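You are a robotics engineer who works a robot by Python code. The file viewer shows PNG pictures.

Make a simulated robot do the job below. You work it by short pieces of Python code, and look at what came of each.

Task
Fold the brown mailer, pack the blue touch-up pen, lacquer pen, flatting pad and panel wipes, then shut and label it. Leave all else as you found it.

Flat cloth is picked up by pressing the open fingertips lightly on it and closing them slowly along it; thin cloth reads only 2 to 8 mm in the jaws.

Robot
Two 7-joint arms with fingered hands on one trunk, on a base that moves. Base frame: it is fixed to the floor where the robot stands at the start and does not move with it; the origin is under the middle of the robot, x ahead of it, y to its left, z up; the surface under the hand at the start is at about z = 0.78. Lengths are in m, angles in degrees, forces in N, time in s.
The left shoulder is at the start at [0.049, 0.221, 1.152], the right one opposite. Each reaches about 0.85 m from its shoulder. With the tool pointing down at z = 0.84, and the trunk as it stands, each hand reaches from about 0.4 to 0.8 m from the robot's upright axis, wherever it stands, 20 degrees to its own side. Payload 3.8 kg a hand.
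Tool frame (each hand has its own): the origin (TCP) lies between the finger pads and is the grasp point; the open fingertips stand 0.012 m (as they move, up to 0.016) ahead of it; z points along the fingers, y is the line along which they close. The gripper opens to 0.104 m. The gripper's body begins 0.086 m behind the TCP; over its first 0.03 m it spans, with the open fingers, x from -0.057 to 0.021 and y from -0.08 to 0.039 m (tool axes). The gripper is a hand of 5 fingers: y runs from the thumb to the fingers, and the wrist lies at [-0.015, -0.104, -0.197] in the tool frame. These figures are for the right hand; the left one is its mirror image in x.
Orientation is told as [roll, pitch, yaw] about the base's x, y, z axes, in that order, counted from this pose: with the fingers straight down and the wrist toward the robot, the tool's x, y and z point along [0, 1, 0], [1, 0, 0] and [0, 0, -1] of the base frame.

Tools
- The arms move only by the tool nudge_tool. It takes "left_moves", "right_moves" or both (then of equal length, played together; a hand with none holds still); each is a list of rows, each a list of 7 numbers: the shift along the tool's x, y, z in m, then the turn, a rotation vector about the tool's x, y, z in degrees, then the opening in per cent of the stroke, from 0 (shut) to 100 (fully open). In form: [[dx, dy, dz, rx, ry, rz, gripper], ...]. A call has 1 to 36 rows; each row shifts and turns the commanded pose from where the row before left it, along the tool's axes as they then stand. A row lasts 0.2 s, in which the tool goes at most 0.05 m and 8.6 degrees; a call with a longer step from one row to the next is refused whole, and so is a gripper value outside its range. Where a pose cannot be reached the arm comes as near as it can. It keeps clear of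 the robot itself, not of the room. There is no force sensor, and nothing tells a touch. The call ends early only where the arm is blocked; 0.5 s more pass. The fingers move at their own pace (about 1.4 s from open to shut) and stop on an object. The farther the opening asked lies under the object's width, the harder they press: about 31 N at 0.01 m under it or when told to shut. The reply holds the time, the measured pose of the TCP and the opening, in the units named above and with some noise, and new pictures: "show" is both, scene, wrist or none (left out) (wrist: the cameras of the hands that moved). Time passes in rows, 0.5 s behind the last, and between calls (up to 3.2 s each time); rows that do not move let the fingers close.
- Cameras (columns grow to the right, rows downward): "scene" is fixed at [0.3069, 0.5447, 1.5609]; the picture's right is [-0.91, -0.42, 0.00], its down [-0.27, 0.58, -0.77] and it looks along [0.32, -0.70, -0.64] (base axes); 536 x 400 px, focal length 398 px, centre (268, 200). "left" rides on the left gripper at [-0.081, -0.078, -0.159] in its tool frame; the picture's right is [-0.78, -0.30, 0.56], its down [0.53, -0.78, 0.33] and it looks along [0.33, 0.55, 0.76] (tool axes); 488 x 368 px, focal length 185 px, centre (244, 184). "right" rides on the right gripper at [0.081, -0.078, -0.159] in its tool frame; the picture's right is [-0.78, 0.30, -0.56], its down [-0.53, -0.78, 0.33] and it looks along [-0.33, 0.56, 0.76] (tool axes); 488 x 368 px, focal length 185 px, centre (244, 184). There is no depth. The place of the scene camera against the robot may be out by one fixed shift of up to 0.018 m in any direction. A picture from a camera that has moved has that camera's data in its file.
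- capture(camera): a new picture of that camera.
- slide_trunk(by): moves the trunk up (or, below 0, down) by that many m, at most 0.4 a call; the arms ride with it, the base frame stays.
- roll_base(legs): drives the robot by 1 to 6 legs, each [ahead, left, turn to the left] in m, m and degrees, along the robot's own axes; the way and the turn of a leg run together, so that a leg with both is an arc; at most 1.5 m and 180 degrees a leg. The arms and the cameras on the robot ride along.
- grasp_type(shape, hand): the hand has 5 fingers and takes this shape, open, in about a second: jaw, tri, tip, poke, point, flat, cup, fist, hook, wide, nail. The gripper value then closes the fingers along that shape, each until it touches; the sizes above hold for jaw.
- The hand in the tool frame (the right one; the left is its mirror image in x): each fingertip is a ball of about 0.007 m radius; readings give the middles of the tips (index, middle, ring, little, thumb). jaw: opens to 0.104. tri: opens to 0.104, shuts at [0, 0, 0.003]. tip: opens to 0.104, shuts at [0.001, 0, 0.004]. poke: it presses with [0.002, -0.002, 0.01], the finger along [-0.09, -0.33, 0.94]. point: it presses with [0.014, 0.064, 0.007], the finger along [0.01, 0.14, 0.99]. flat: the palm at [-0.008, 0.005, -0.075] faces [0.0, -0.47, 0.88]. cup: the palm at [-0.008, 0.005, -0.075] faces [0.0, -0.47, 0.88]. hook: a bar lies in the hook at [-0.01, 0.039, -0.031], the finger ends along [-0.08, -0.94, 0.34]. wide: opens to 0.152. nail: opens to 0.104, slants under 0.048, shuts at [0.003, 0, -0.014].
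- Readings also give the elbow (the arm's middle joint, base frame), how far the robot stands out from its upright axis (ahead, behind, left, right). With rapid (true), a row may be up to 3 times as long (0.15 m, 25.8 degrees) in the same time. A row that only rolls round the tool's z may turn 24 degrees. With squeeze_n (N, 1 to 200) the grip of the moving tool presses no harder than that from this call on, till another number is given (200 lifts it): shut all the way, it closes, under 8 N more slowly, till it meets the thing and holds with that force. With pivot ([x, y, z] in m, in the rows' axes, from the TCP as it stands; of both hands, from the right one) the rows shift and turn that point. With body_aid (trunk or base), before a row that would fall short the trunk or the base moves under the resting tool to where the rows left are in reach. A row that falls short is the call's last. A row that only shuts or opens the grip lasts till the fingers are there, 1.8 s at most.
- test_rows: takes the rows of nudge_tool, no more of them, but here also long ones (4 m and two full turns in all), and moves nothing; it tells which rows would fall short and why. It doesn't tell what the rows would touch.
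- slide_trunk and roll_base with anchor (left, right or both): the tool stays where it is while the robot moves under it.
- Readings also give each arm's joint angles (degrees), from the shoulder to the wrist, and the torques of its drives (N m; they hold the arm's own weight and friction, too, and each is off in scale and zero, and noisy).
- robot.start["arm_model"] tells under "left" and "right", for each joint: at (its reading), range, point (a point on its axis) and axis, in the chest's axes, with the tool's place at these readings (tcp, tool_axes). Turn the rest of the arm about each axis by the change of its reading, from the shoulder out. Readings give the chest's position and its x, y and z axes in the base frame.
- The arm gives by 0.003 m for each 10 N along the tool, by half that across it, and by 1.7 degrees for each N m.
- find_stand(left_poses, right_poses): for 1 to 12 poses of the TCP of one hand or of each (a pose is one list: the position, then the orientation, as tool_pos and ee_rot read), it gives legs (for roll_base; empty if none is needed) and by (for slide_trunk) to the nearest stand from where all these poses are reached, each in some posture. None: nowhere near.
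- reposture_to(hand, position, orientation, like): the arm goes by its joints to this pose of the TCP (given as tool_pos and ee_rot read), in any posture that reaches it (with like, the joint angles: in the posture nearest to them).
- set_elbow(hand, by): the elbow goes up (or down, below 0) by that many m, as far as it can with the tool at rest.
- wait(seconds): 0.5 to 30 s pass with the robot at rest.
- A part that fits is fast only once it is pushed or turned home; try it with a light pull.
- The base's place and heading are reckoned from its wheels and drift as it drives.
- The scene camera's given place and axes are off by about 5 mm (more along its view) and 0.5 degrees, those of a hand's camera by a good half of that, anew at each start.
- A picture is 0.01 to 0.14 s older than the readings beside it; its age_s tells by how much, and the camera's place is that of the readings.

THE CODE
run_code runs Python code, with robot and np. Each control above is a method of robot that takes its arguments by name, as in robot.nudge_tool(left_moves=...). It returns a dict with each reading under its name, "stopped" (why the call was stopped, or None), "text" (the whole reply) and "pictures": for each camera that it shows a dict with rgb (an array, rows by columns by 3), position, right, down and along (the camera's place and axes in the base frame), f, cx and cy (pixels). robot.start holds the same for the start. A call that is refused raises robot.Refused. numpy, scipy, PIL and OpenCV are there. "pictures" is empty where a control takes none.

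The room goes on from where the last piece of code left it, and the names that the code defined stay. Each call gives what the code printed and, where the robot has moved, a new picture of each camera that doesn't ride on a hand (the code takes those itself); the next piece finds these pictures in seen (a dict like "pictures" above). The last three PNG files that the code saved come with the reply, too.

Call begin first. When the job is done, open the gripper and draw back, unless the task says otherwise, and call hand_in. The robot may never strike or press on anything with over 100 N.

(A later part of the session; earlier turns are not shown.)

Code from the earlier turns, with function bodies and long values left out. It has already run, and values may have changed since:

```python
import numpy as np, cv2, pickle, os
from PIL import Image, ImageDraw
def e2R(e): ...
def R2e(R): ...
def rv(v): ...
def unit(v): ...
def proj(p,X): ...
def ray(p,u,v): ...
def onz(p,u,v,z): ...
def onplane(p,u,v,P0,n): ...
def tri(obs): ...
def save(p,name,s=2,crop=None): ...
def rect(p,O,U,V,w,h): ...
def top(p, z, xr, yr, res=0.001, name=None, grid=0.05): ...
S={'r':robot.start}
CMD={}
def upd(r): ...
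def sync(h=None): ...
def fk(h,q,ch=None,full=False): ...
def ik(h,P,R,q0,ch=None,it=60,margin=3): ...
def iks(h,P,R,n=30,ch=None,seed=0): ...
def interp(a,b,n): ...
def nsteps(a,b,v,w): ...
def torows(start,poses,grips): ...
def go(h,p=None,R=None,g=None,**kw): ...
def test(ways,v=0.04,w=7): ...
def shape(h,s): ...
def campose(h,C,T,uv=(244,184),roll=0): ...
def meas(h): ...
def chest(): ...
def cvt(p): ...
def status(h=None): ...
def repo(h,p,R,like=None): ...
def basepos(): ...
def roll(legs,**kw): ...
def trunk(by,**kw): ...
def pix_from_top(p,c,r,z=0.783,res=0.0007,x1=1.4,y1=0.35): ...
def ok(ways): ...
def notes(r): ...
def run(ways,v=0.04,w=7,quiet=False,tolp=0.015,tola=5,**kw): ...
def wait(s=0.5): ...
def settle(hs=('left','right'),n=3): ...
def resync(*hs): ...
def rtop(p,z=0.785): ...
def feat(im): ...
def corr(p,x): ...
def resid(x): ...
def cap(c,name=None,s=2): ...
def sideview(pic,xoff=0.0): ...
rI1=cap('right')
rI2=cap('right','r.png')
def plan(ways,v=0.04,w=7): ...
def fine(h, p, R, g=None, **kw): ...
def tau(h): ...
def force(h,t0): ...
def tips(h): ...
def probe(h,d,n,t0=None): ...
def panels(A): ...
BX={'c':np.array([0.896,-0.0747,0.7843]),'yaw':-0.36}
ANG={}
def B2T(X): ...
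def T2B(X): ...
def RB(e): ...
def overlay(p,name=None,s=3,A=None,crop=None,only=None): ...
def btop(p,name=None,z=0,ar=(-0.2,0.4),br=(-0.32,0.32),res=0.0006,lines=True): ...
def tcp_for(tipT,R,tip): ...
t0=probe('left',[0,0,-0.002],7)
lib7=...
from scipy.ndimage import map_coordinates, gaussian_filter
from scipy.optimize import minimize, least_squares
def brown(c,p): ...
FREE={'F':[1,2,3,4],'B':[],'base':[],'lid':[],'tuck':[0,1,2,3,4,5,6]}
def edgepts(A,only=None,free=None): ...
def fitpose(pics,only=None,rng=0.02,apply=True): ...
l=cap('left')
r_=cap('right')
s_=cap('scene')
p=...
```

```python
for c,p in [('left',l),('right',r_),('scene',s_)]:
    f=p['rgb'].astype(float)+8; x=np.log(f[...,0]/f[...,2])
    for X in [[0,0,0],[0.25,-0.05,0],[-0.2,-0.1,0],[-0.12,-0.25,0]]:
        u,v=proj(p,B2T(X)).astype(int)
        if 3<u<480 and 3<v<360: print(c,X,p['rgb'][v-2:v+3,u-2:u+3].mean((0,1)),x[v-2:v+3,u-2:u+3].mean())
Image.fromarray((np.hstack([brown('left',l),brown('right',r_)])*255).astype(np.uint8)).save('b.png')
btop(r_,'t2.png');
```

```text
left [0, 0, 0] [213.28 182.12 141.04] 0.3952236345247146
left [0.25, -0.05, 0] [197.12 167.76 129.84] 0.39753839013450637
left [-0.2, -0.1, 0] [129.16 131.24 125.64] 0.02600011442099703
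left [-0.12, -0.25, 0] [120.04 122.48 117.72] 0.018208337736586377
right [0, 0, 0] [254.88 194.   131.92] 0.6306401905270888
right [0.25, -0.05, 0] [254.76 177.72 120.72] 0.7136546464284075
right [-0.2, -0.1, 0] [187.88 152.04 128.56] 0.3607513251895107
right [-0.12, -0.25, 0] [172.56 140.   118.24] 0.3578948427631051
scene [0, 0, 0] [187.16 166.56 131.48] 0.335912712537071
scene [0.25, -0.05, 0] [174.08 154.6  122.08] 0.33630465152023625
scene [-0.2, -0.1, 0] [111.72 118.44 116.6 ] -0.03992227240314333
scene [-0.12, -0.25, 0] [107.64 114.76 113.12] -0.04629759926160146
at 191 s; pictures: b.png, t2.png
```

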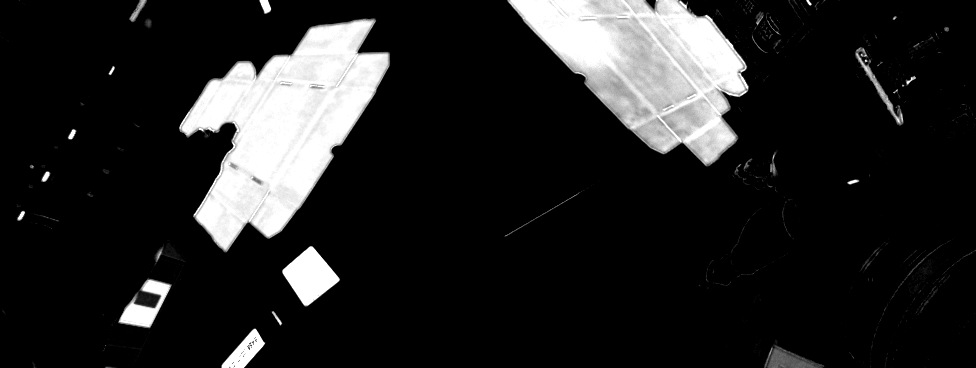

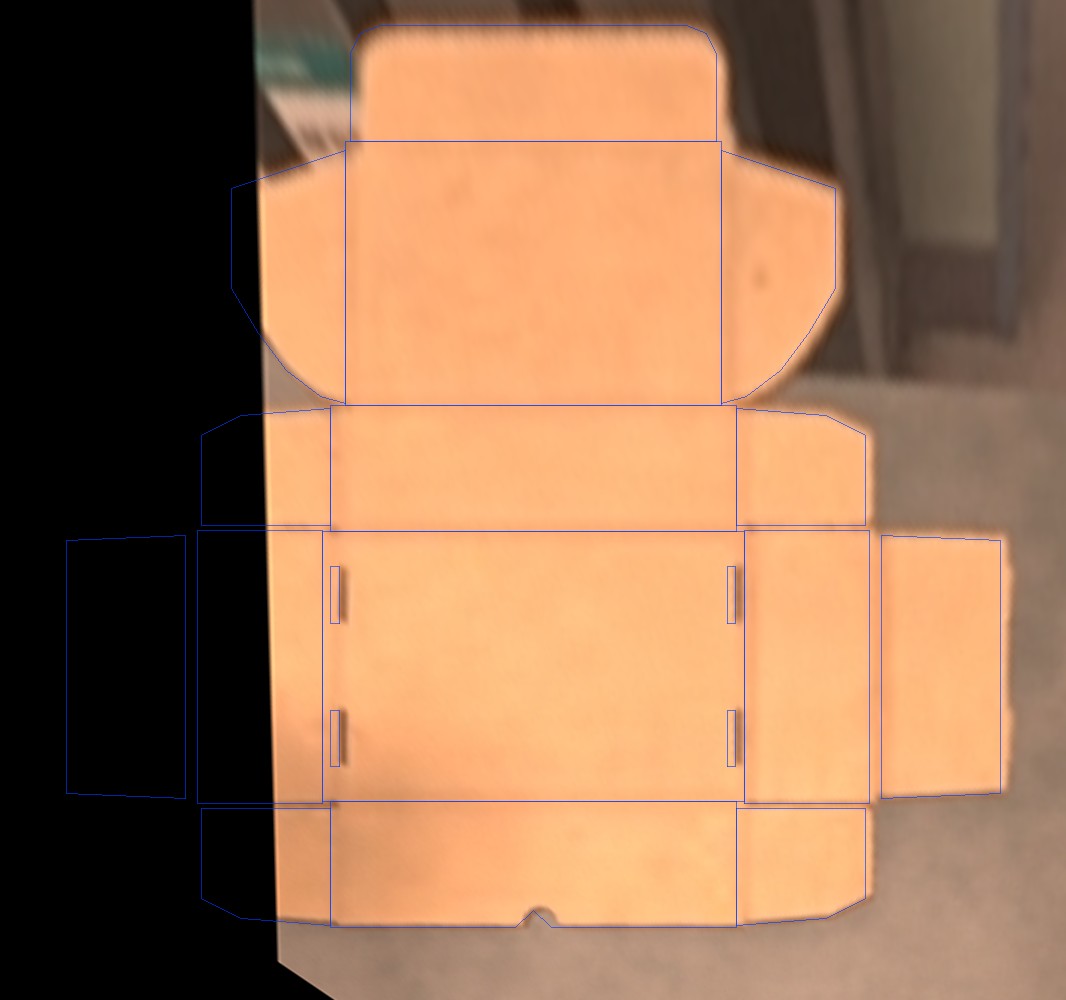

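```python
lib7b=r'''
def brown(c,p):
    f=p['rgb'].astype(float); k={'left':1.0,'scene':0.95,'right':1.45}[c]
    x=f[...,0]-k*f[...,2]; s=np.percentile(x,97) 
    return np.clip(x/max(min(s,75),40),0,1)
def fitpose(pics,only=None,rng=0.02,apply=True,wslot=4):
    X,m=edgepts(ANG,only,{k:v for k,v in FREE.items() if not k.startswith('slot')}) if only!=['slot'] else (np.zeros((1,3)),np.zeros((1,3)))
    SL=np.array([[a+t,b,-0.0005] for a in [-.043,.043] for b in [-.119,.119] for t in np.linspace(-.015,.015,9)])
    SE=np.array([[a+t*.017,b,0] for a in [-.043,.043] for b in [-.119,.119] for t in [-1,1]]); SD=np.array([[t,0,0] for a in range(4) for t in [-1,1]])
    c0=BX['c'].copy(); y0=BX['yaw']
    Bs=[(p,brown(c,p),np.log(p['rgb'][...,1].astype(float)+10)) for c,p in pics]
    def sc(x,d):
        R=rv([0,0,y0+x[2]]); c=c0+[x[0]/1000,x[1]/1000,0]; s=0
        for p,b,L in Bs:
            def sm(im,Y):
                u=proj(p,Y@R.T+c); okk=(u[:,0]>4)&(u[:,0]<im.shape[1]-4)&(u[:,1]>4)&(u[:,1]<im.shape[0]-4)
                return np.where(okk,map_coordinates(im,(u[:,::-1]-.5).T,order=1,mode='nearest'),np.nan)
            s+=np.nansum(sm(b,X+m*d)-sm(b,X-m*d))
            s+=wslot*np.nansum(np.clip(np.minimum(sm(L,SL+[0,.006,0]),sm(L,SL-[0,.006,0]))-(sm(L,SL+[0,.001,0])+sm(L,SL-[0,.001,0]))/2,-.1,.6))
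            s+=wslot*np.nansum(np.clip(sm(L,SE+SD*0.002)-sm(L,SE-SD*0.002),-.3,.6))
        return -s
    g=np.linspace(-rng,rng,11)*1000; best=min(((sc([a,b,y],0.005),a,b,y) for a in g for b in g for y in np.linspace(-1,1,7)*rng*300))
    x=np.array(best[1:])
    for d in [0.003,0.0015]:
        x=minimize(sc,x,args=(d,),method='Nelder-Mead',options={'initial_simplex':x+np.vstack([np.zeros(3),np.diag([2,2,1.])]),'xatol':0.05,'fatol':0.01}).x
    c=c0+[x[0]/1000,x[1]/1000,0]; print('fit',c,round(y0+x[2],2),'shift',np.round(x,1),'score %.0f/%d'%(-sc(x,0.002),len(X)))
    if apply: BX['c']=c; BX['yaw']=y0+x[2]
'''
open('lib7b.py','w').write(lib7b); exec(lib7b)
for c,p in [('left',l),('right',r_),('scene',s_)]: fitpose([(c,p)])
fitpose([('left',l),('right',r_)])
```

```text
fit [ 0.89   -0.1552  0.7843] 3.36 shift [ 1.7 -3.  -0. ] score 179/412
fit [ 0.8885 -0.1562  0.7843] 3.16 shift [-1.5 -1.  -0.2] score 122/412
fit [ 0.8898 -0.1543  0.7843] 3.48 shift [1.2 1.9 0.3] score 160/412
fit [ 0.8895 -0.1557  0.7843] 3.34 shift [-0.3 -1.4 -0.1] score 291/412
at 191 s; pictures: none, as the robot has not moved
```

```python
lib8=r'''
ZT=0.7815
def press(h,F=8,step=0.0015,n=12,d=(0,0,-1),t0=None,verbose=False):
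    d=unit(d); t0=tau(h) if t0 is None else t0; T0[h]=t0
    for i in range(n):
        go(h,CMD[h][0]+d*step,quiet=True); f=force(h,t0)
        if verbose: print(CMD[h][0],np.round(f,1))
        if f@d>=F: break
    print(h,'pressed cmd',CMD[h][0],'meas',meas(h)[0],'F',np.round(f,1),'steps',i+1); return f
T0={}
def hold(h,a,b,yaw,g=30,F=10,e=None,above=0.1,z0=0.0):
    R=RB([0,0,yaw] if e is None else e)
    if S['r'][h+'_shape']!='jaw': shape(h,'jaw'); wait(1); sync(h)
    if above: go(h,B2T([a,b,above]),R,g,quiet=True)
    fine(h,B2T([a,b,0.022+z0]),R,g); go(h,CMD[h][0]-[0,0,0.005],quiet=True)
    return press(h,F,0.002)
'''
open('lib8.py','w').write(lib8); exec(lib8)
hold('left',0.01,0.05,-60,g=50,F=12)
shape('right','nail'); sync('right')
R=RB([0,-4,0])
go('right',B2T([-0.15,-0.07,0.05]),R,42); wait(1.0)
for g in [42,50,56,42]:
    go('right',None,None,g,quiet=True); print(g,S['r']['right_gripper_width'],np.array(S['r']['right_fingertips'])[[0,4]].ravel())
cap('right','r.png',3);
```

```text
left at [ 0.8951 -0.105   0.8048] [  0.2   0.2 -56.7] err [-1.4  0.2 -1.5] q [ 81   0 -40   5  74 -58 -67]
NOTE: ['left hand out of reach, approached as far as the arm can: row 1 (row 1: the arm is stretched; short by 0.006 m and 0.0 degrees)']
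STOPPED: None [] chunk 0 of 1
left pos [ 0.8951 -0.1049  0.8047] rot [  0.2   0.2 -56.7] w 0.0516 err [-0.   0.1  4.9] 0.0deg q [ 81   0 -40   5  74 -58 -67]
left pressed cmd [ 0.8951 -0.1049  0.7867] meas [ 0.8923 -0.1055  0.7945] F [ -0.3  -1.7 -13.6] steps 9
right pos [ 0.7466 -0.2336  0.8329] rot [-0.1 -4.1  3.4] w 0.0439 err [ 2.8  0.8 -1.4] 0.1deg q [ 63  27 -73 100  23 -76  66]
42 0.0439 [ 0.0011  0.0293 -0.0139  0.0002 -0.03   -0.0151]
50 0.0518 [ 0.      0.0329 -0.0109  0.0006 -0.0336 -0.0119]
56 0.0583 [ 0.0001  0.0362 -0.0063  0.0008 -0.0365 -0.0065]
42 0.0424 [ 0.0004  0.0284 -0.0136  0.0017 -0.0289 -0.0156]
at 216 s; pictures: scene, r.png
```

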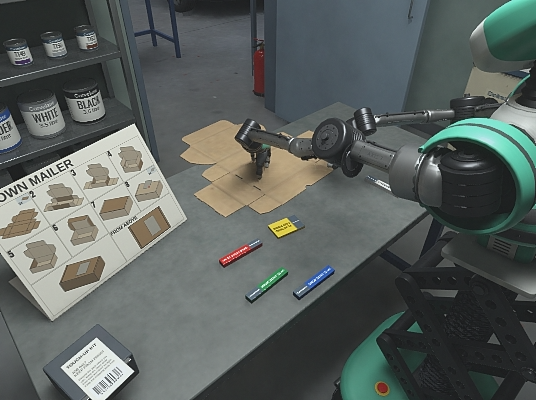

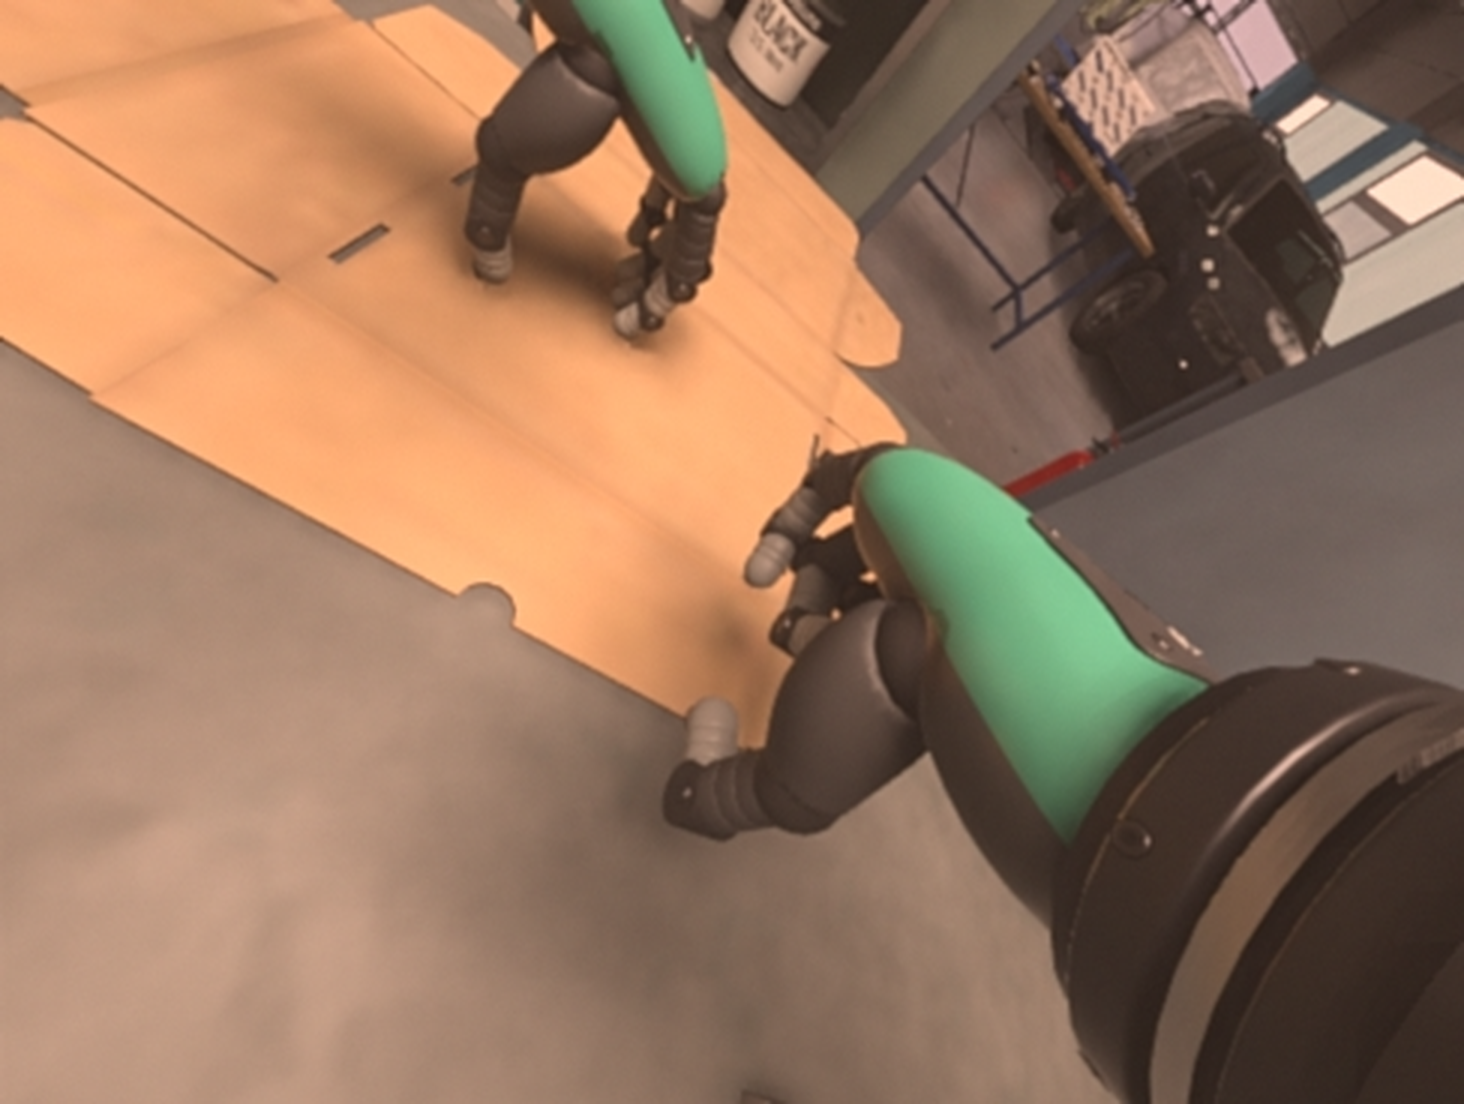

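```python
th=np.array([0.001,-0.029,-0.0153])
fine('right',tcp_for(B2T([-0.1566-0.018,-0.07,0.013]),R,th),R)
go('right',CMD['right'][0]-[0,0,0.002],quiet=True)
press('right',3,0.001,12,verbose=True); print(T2B(tips('right'))[[0,4]])
c1=cap('right')
ax=rv([0,0,BX['yaw']])@[1,0,0]
ims=[]
for i in range(8):
    go('right',CMD['right'][0]+ax*0.0025,quiet=True); print(T2B(tips('right'))[4],np.round(force('right',T0['right']),1))
    if i%2: ims.append(np.array(save(cap('right'),'x.png',5,(170,160,290,290))))
Image.fromarray(np.vstack([np.hstack(ims[:2]),np.hstack(ims[2:])])).save('x.png')
```

```text
right at [ 0.7488 -0.2362  0.7835] [-0.  -4.   3.1] err [-0.4 -1.2 -0.6] q [ 59  26 -75  94  19 -71  68]
[ 0.7488 -0.2362  0.7805] [-1.  -0.3  0.9]
[ 0.7488 -0.2362  0.7795] [-0.1  0.3  0.4]
[ 0.7488 -0.2362  0.7785] [-0.7 -0.4  0.7]
[ 0.7488 -0.2362  0.7775] [ 0.4  0.3 -1.2]
[ 0.7488 -0.2362  0.7765] [-0.9 -0.4  0.8]
[ 0.7488 -0.2362  0.7755] [-0.5  0.4  0.2]
[ 0.7488 -0.2362  0.7745] [-0.1 -0.5 -2.2]
[ 0.7488 -0.2362  0.7735] [-2.5 -0.9 -3.1]
right pressed cmd [ 0.7488 -0.2362  0.7735] meas [ 0.7493 -0.2359  0.7747] F [-2.5 -0.9 -3.1] steps 8
[[-0.1172 -0.0716  0.006 ]
 [-0.1754 -0.0704  0.0032]]
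[-0.1725 -0.0708  0.0035] [ 1.9  0.6 -4.7]
[-0.1714 -0.0712  0.0033] [ 2.4  0.8 -4.8]
[-0.1689 -0.0707  0.0027] [ 2.1  0.4 -4.5]
[-0.1646 -0.0713  0.0039] [ 0.2 -0.6 -1.3]
[-0.1631 -0.0708  0.0039] [ 1.3  0.3 -4.7]
[-0.1612 -0.072   0.0032] [ 2.8  0.7 -5.5]
[-0.1585 -0.0723  0.003 ] [ 3.7  1.2 -4.7]
[-0.159  -0.0724  0.0036] [ 4.2  0.4 -3.5]
at 229 s; pictures: scene, x.png
```

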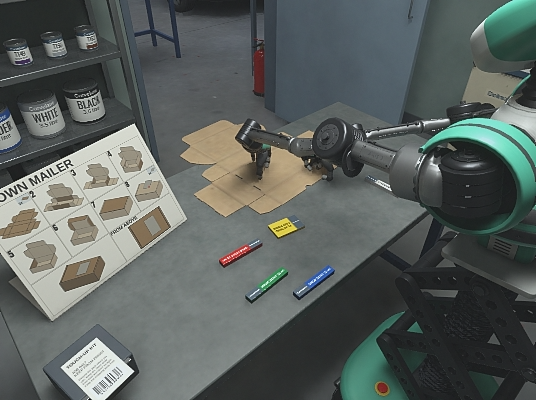

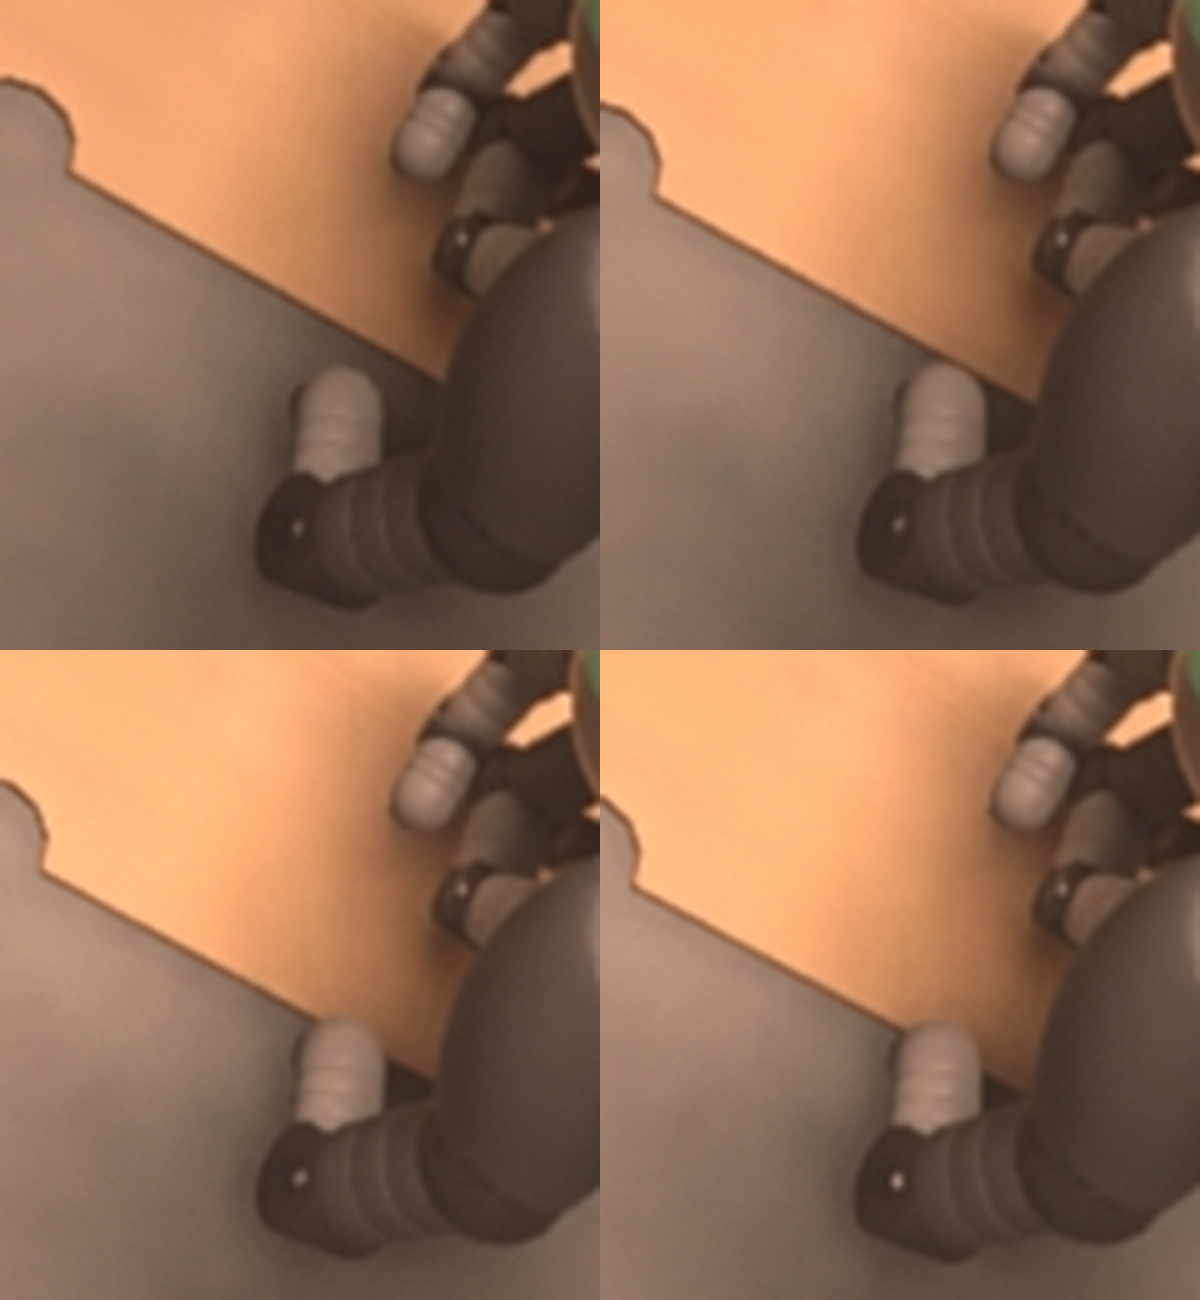

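```python
go('right',CMD['right'][0]+ax*0.002,quiet=True); print(T2B(tips('right'))[4],np.round(force('right',T0['right']),1))
pc0=CMD['right'][0].copy()
ims=[]
for ang in [2,4,6,9,12,15]:
    t=np.radians(ang)
    go('right',pc0+ax*0.0756*(1-np.cos(t))+[0,0,0.0756*np.sin(t)],quiet=True); print(ang,T2B(tips('right'))[4],np.round(force('right',T0['right']),1))
    if ang in (6,15): ims.append(np.array(save(cap('right'),'x.png',3,(0,60,300,300))))
Image.fromarray(np.hstack(ims)).save('x.png')
```

```text
[-0.1565 -0.0709  0.0043] [ 6.3  1.  -5.1]
2 [-0.1543 -0.0721  0.0039] [ 4.3  0.7 -0.9]
4 [-0.1543 -0.071   0.0051] [2.3 0.3 2. ]
6 [-0.155  -0.0713  0.0082] [ 1.1 -0.7  3. ]
9 [-0.1513 -0.0711  0.0126] [-0.3 -0.2  0.6]
12 [-0.1522 -0.0736  0.0168] [ 0.1 -0.1  0.3]
15 [-0.1524 -0.0706  0.021 ] [-0.7 -0.4  1.3]
at 234 s; pictures: scene, x.png
```

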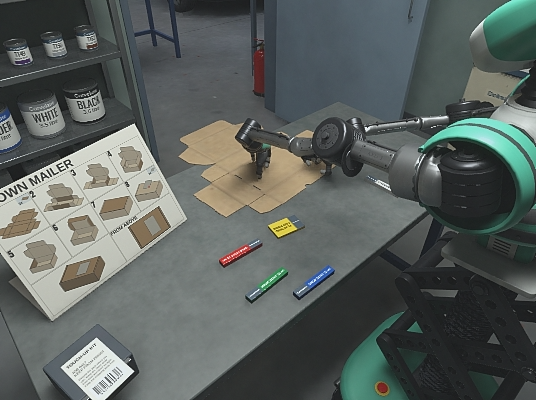

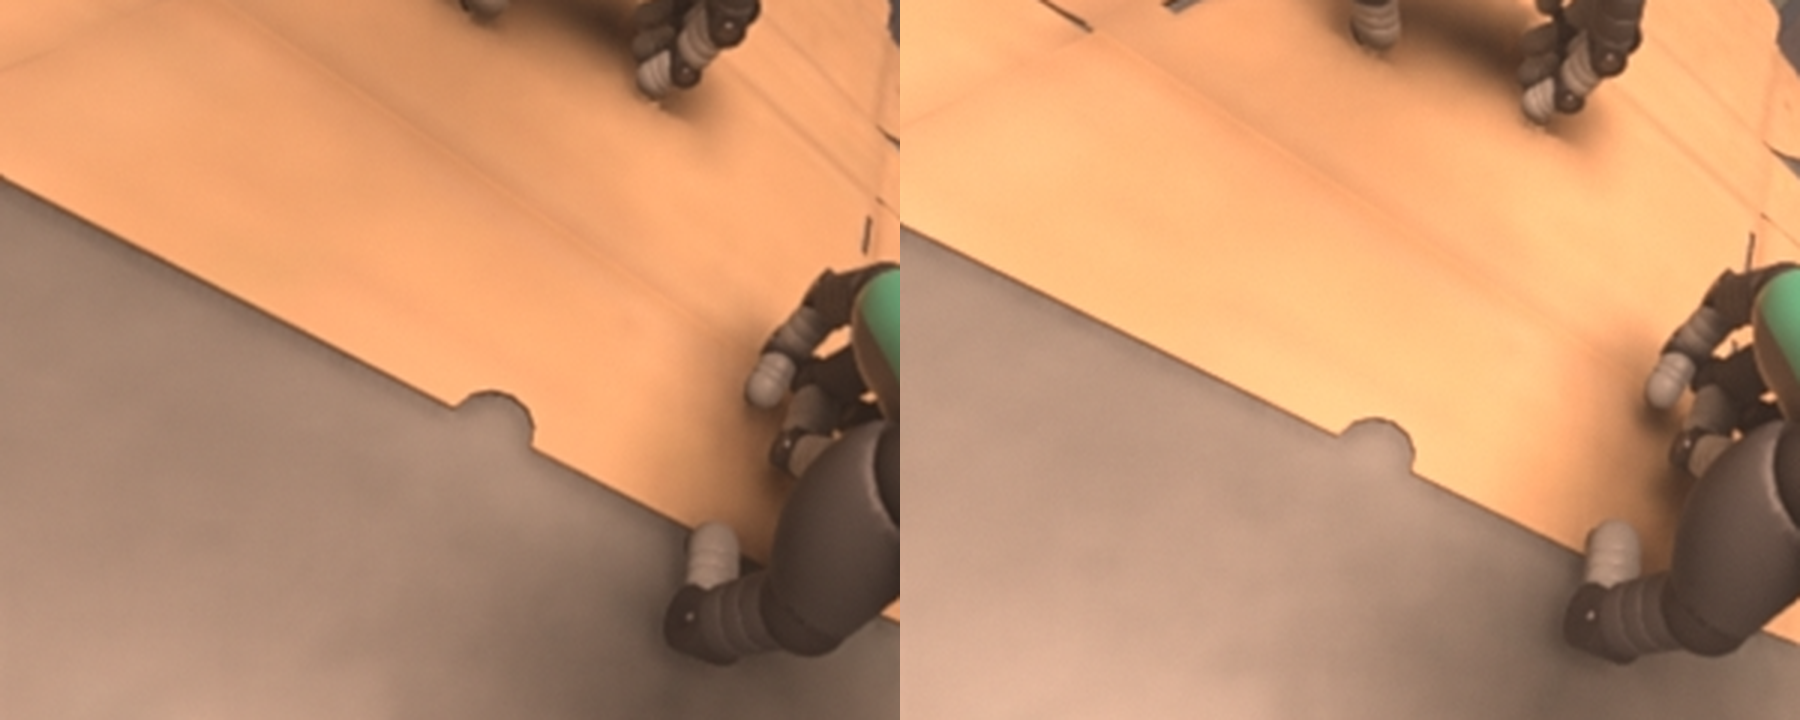

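```python
go('right',CMD['right'][0]+[-0.02,0,0.04]); wait()
r_=cap('right'); l=cap('left'); s_=cap('scene')
fitpose([('right',r_),('left',l),('scene',s_)],only=['i','eB','d','tuck'],rng=0.008)
overlay(r_,'r.png'); overlay(l,'l.png');
```

```text
right pos [ 0.7541 -0.2349  0.8324] rot [-0.  -4.1  3. ] w 0.044 err [ 0.8 -0.1 -0.7] 0.1deg q [ 64  27 -73  98  24 -76  66]
fit [ 0.8943 -0.1533  0.7843] 4.56 shift [4.9 2.4 1.2] score 293/312
at 235 s; pictures: scene, r.png, l.png
```

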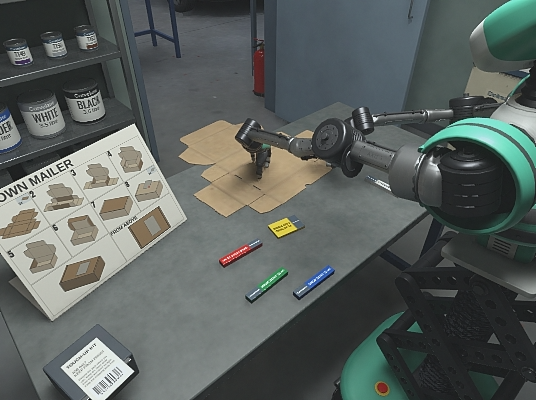

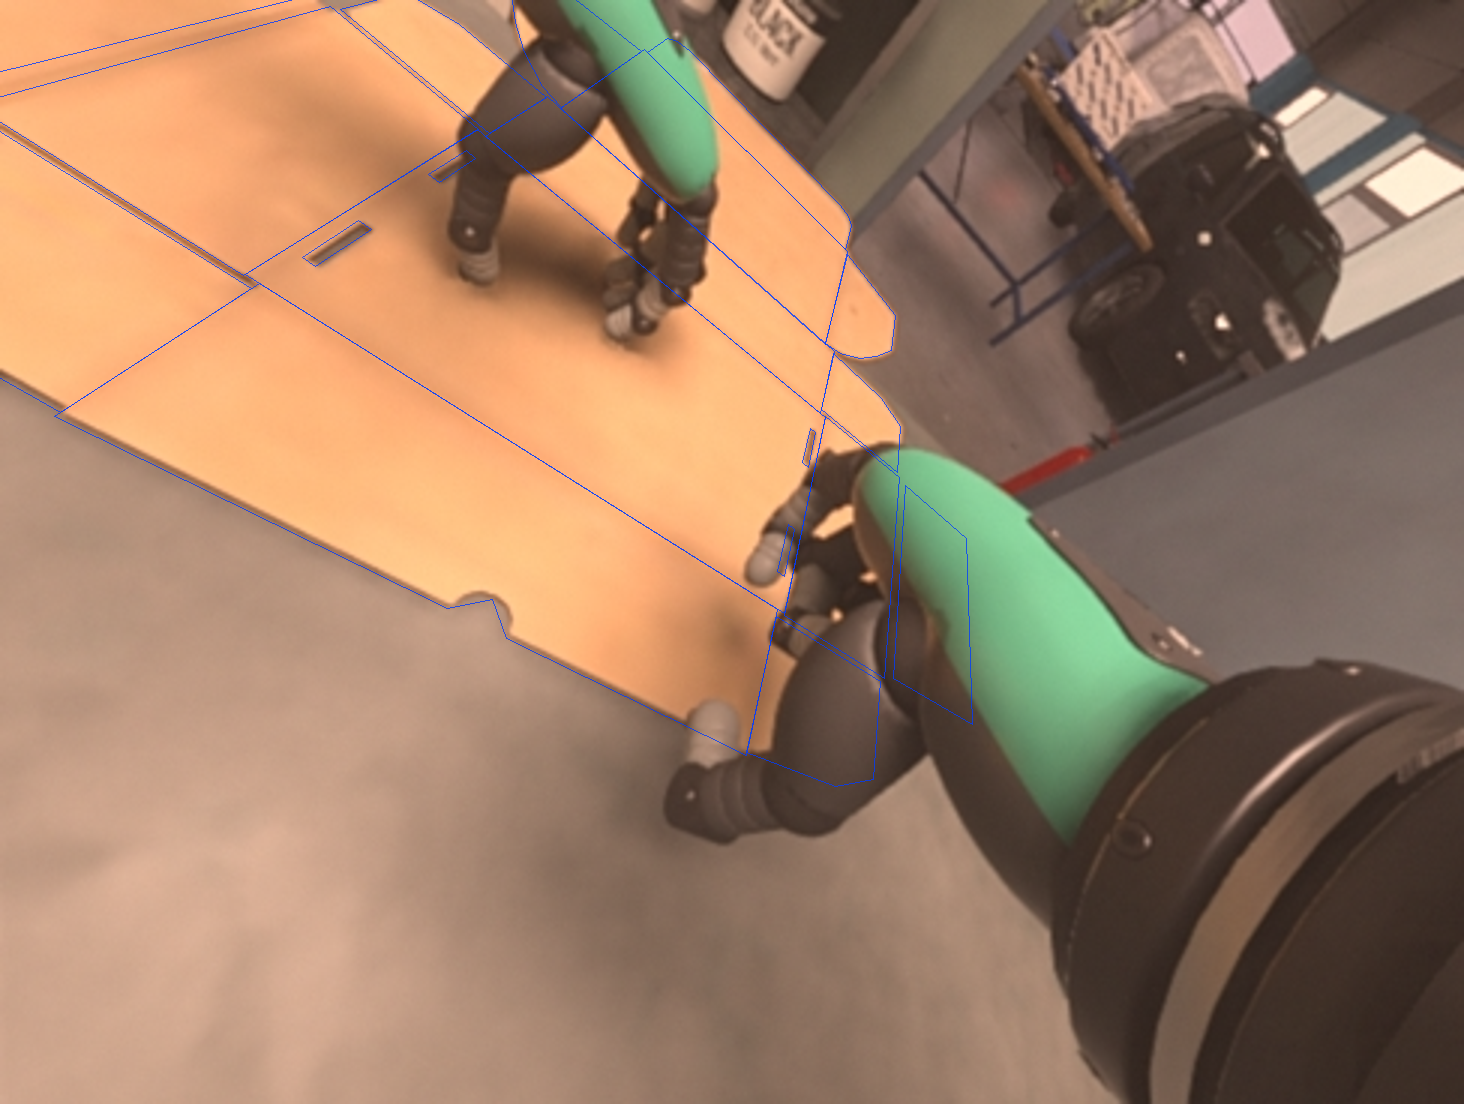

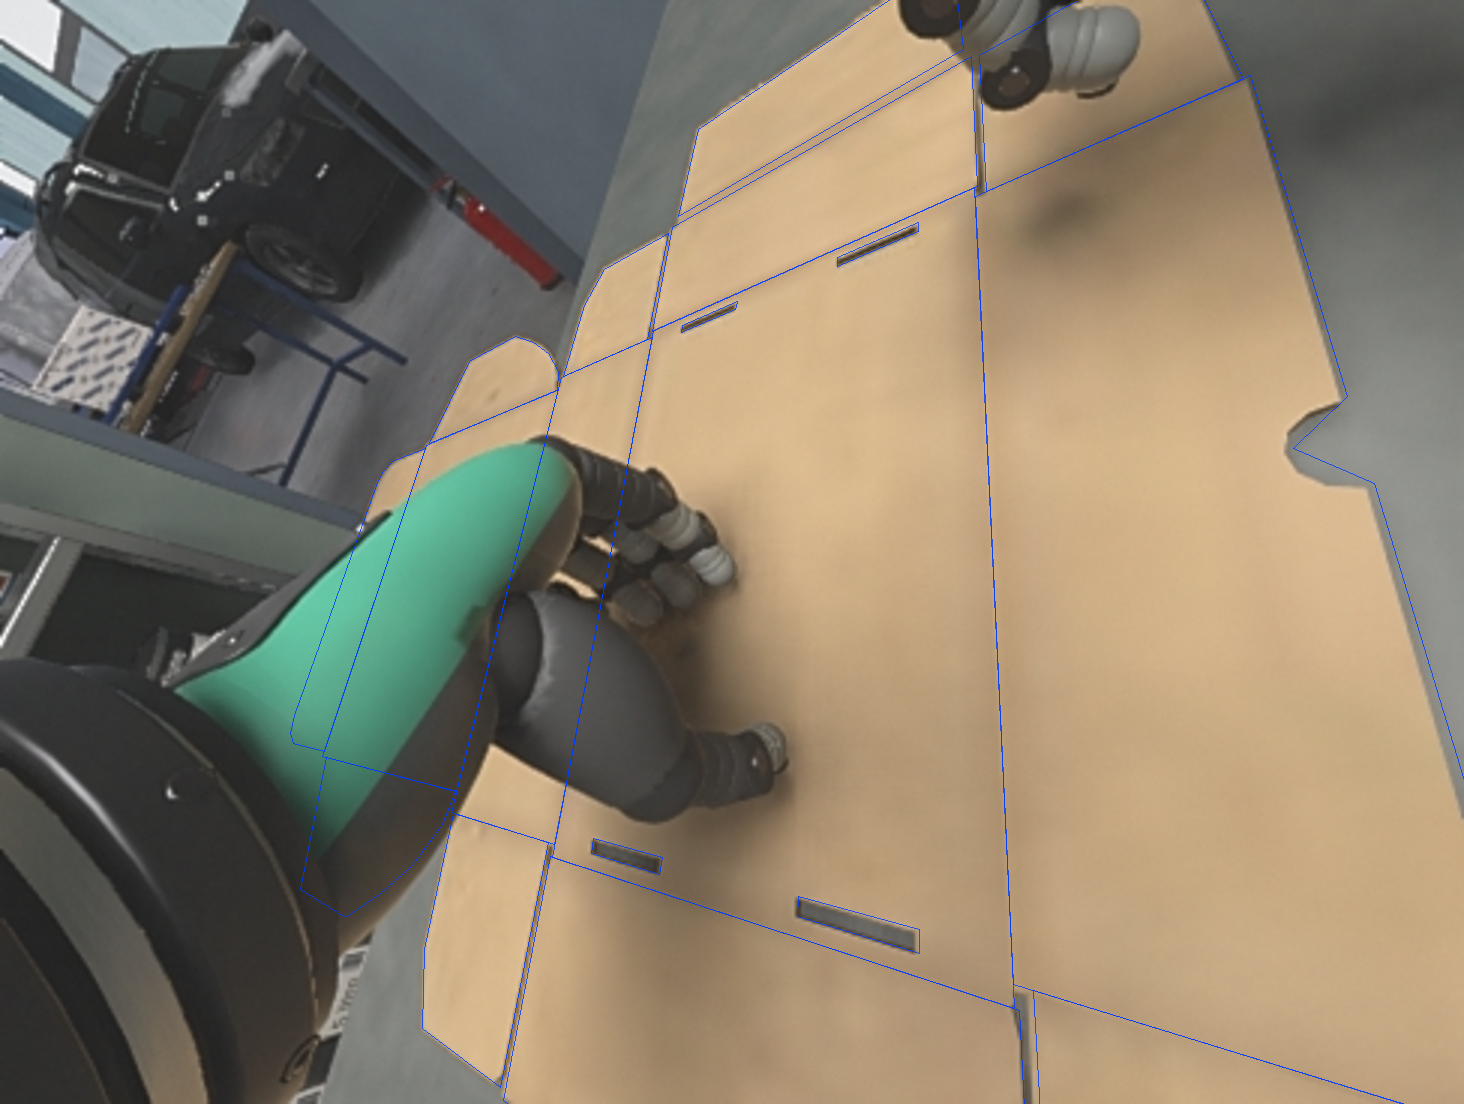

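```python
go('left',CMD['left'][0]+[-0.02,0,0.04]); 
run({'left':[([0.68,0.05,0.93],e2R([0,0,-30]),100)],'right':[([0.66,-0.52,0.93],e2R([0,0,30]))]})
shape('right','jaw'); wait(1); sync()
def pft(p,c,r,z,x1,y1,res): return proj(p,[x1-r*res,y1-c*res,z])
for nm,a,b in [('lacq near L',(261,471),(262,473)),('lacq near R',(306,470),(308,472)),('wipes L',(440,410),(447,412)),('wipes far',(521,344),(529,346))]:
    print(nm,tri([(rI1,*pft(rI1,*a,0.795,0.75,-0.2,0.0005)),(rI2,*pft(rI2,*b,0.795,0.75,-0.2,0.0005))]))
print('machine',onz(s_,503,211,0),onz(s_,447,180,0),'cabinet',onz(s_,275,112,0),onz(s_,400,113,0),'leg',onz(s_,410,302,0))
r_=cap('right','r.png'); l=cap('left','l.png')
top(r_,0.79,(0.4,0.75),(-0.65,-0.2),0.0005,'t1.png')
print(test({'left':[([0.577,-0.2,0.9],e2R([0,0,-88])),([0.577,-0.34,0.80],e2R([0,0,-88]))]}))
print(test({'left':[([0.577,-0.2,0.9],e2R([0,0,-60])),([0.531,-0.467,0.80],e2R([0,0,-51]))]}))
```

```text
NOTE: ['left hand out of reach, approached as far as the arm can: row 1 (row 1: joint 4 at its end (1 is at the shoulder); short by 0.013 m and 0.0 degrees)']
STOPPED: None ['left'] chunk 0 of 2
left pos [ 0.8905 -0.1051  0.7959] rot [ -0.    0.4 -56.9] w 0.0533 err [ 15.4  -0.2 -30.8] 0.3deg q [ 81   0 -38   3  73 -58 -69]
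NOTE: ['left hand out of reach, approached as far as the arm can: row 1 (row 1: joint 4 at its end (1 is at the shoulder); short by 0.036 m and 3.0 degrees)']
STOPPED: None ['left', 'right'] chunk 0 of 8
left pos [ 0.8903 -0.1038  0.7954] rot [ -0.1   0.5 -56.9] w 0.0984 err [ 210.3 -153.8 -134.6] 26.9deg q [ 81   0 -38   2  73 -58 -69]
right pos [ 0.7445 -0.2713  0.8444] rot [ 0.1 -3.3  6.6] w 0.044 err [ 84.5 248.7 -85.6] 23.6deg q [ 63  35 -71 105  28 -74  61]
lacq near L (array([ 0.5138, -0.3299,  0.7932]), [array([-0.7,  0.2]), array([0.3, 0.1])])
lacq near R (array([ 0.5142, -0.3524,  0.7922]), [array([-0.5,  0.2]), array([0.3, 0.1])])
wipes L (array([ 0.5446, -0.4204,  0.7868]), [array([-0.1,  0. ]), array([0., 0.])])
wipes far (array([ 0.5786, -0.4623,  0.7857]), [array([-0.,  0.]), array([ 0., -0.])])
machine [ 0.4647 -1.6429  0.    ] [ 0.8477 -1.6848  0.    ] cabinet [ 2.3159 -1.506   0.    ] [ 1.5968 -2.2772  0.    ] leg [ 0.4745 -0.6559  0.    ]
left hand would fall short: row 1, 2 (row 1: joint 4 at its end (1 is at the shoulder); short by 0.345 m and 31.0 degrees; another posture of the arm reaches the last pose; with body_aid the robot looks for a place from which the rows are in reach)
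left fingertips at the last pose, as now bent (base frame): [[0.375, -0.587, 0.799], [0.39, -0.595, 0.798], [0.406, -0.6, 0.802], [0.421, -0.602, 0.82], [0.422, -0.479, 0.801]]
left hand would fall short: row 1, 2 (row 1: joint 4 at its end (1 is at the shoulder); short by 0.345 m and 3.0 degrees; another posture of the arm reaches the last pose; with body_aid the robot looks for a place from which the rows are in reach)
left fingertips at the last pose, as now bent (base frame): [[0.32, -0.692, 0.799], [0.337, -0.689, 0.798], [0.353, -0.683, 0.802], [0.367, -0.676, 0.82], [0.293, -0.577, 0.801]]
at 241 s; pictures: scene, r.png, l.png, t1.png
```

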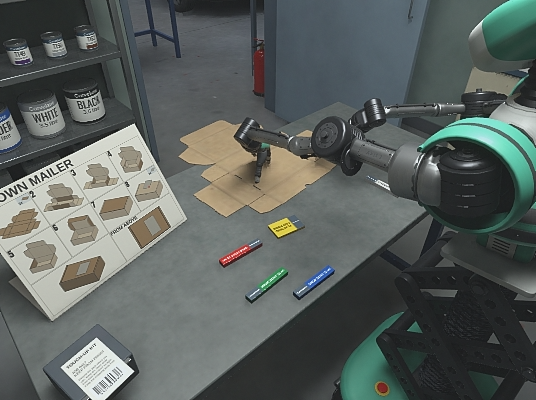

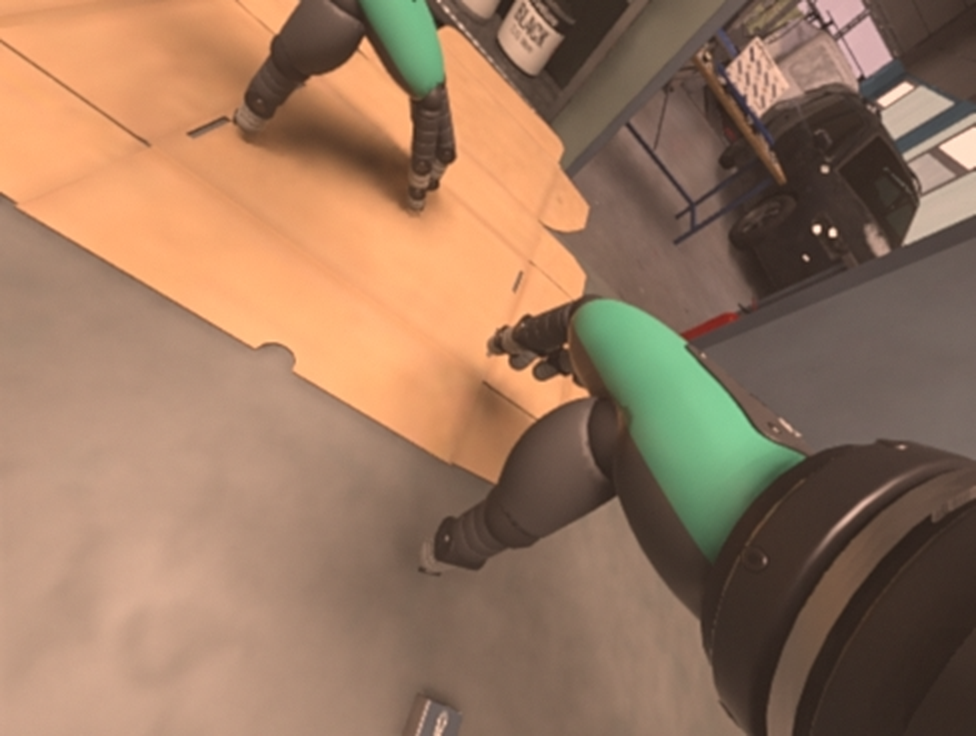

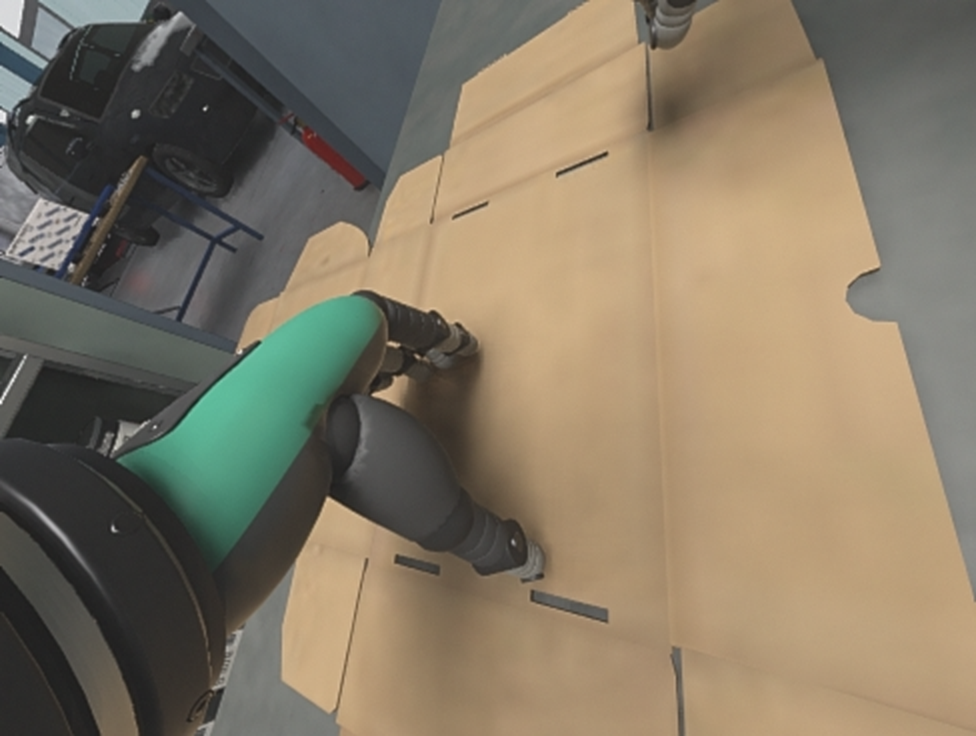

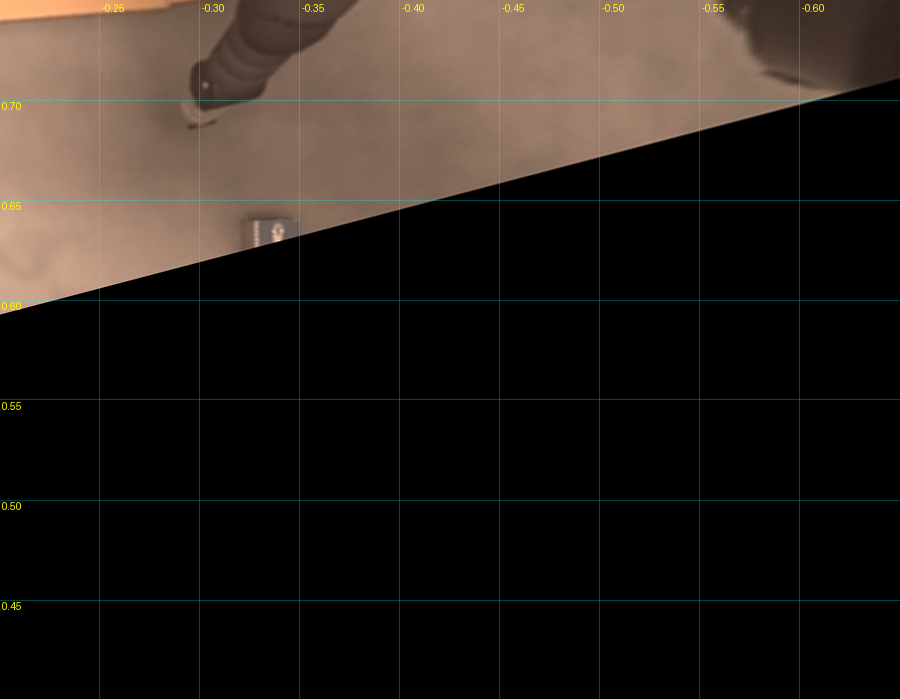

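```python
class Halt(Exception): pass
_run=run
def run(ways,soft=False,**kw):
    r=_run(ways,**kw)
    if not r and not soft: raise Halt('move stopped')
    return r
go('right',[0.66,-0.52,0.93],e2R([0,0,30]))
trunk(0.1); status()
```

```text
right pos [ 0.6572 -0.5179  0.9303] rot [ 0.2 -0.1 29.9] w 0.0971 err [-2.8  2.1  0.3] 0.2deg q [ 61  89 -58 120  86 -49   2]
chest [ 0.1825 -0.2167  1.2614] [ 0.9991 -0.0031 -0.0422] [-0.334, 0.122] stopped None
left pos [ 0.8924 -0.1052  0.9513] rot [  3.6  -1.9 -57. ] w 0.0984 err [0. 0. 0.] 0.0deg q [ 78   0 -17   8  51 -60 -67]
right pos [ 0.658  -0.5199  1.0286] rot [-0.2 -0.3 29.9] w 0.0971 err [0. 0. 0.] 0.0deg q [ 40  82 -41 115  83 -53   0]
at 248 s; pictures: scene
```

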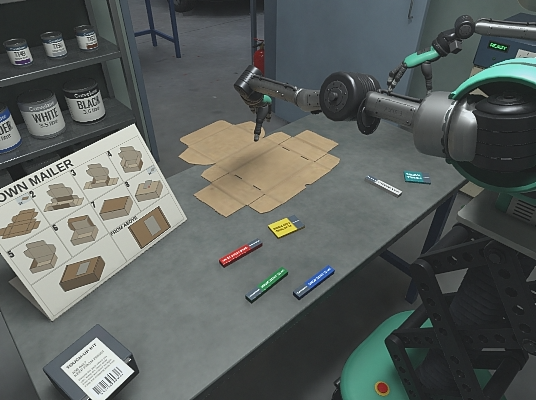

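```python
repo('left',[0.68,0.08,1.05],e2R([0,0,-30]),like=[60,60,-45,105,70,-70,10])
trunk(-0.1); status(); wait()
r_=cap('right','r.png')
top(r_,0.79,(0.4,0.75),(-0.65,-0.2),0.0005,'t1.png')
print(test({'left':[([0.62,-0.2,0.9],e2R([0,0,-88])),([0.577,-0.34,0.80],e2R([0,0,-88]))]}))
print(test({'left':[([0.62,-0.2,0.9],e2R([0,0,-60])),([0.531,-0.467,0.80],e2R([0,0,-51]))]}))
print(test({'right':[([0.577,-0.34,0.80],e2R([0,0,92])),([0.577,-0.34,0.85],),([0.6,-0.1,0.85],)]}))
print(test({'right':[([0.531,-0.467,0.80],e2R([0,0,-51]))]}))
print(test({'right':[([0.531,-0.467,0.80],e2R([0,0,39]))]}))
```

```text
left pos [0.6804 0.0806 1.0506] rot [  0.   -0.1 -30.1] w 0.0978 err [0.4 0.6 0.6] 0.1deg q [ 44  76 -40 111  82 -60   0]
chest [ 0.2089 -0.2162  1.161 ] [ 0.9912 -0.0031 -0.1319] [-0.234, 0.222] stopped None
left pos [0.6804 0.0797 0.9526] rot [  0.    0.  -30.1] w 0.0978 err [0. 0. 0.] 0.0deg q [ 34  78 -22 117  82 -61   1]
right pos [ 0.657  -0.5203  0.9306] rot [ 0.2 -0.2 29.9] w 0.0971 err [0. 0. 0.] 0.0deg q [ 28  88 -24 121  86 -50   2]
every row is in reach
left fingertips at the last pose, as now bent (base frame): [[0.377, -0.587, 0.794], [0.393, -0.594, 0.793], [0.409, -0.6, 0.797], [0.424, -0.602, 0.815], [0.424, -0.479, 0.796]]
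every row is in reach
left fingertips at the last pose, as now bent (base frame): [[0.323, -0.692, 0.794], [0.34, -0.688, 0.793], [0.356, -0.683, 0.797], [0.37, -0.676, 0.815], [0.295, -0.577, 0.796]]
every row is in reach
right fingertips at the last pose, as now bent (base frame): [[0.531, -0.265, 0.844], [0.548, -0.27, 0.843], [0.564, -0.275, 0.847], [0.577, -0.283, 0.866], [0.496, -0.377, 0.845]]
every row is in reach
right fingertips at the last pose, as now bent (base frame): [[0.334, -0.688, 0.796], [0.318, -0.694, 0.795], [0.302, -0.7, 0.799], [0.287, -0.701, 0.818], [0.295, -0.578, 0.796]]
every row is in reach
right fingertips at the last pose, as now bent (base frame): [[0.366, -0.612, 0.795], [0.372, -0.628, 0.795], [0.377, -0.644, 0.799], [0.379, -0.659, 0.818], [0.255, -0.651, 0.797]]
at 258 s; pictures: scene, r.png, t1.png
```

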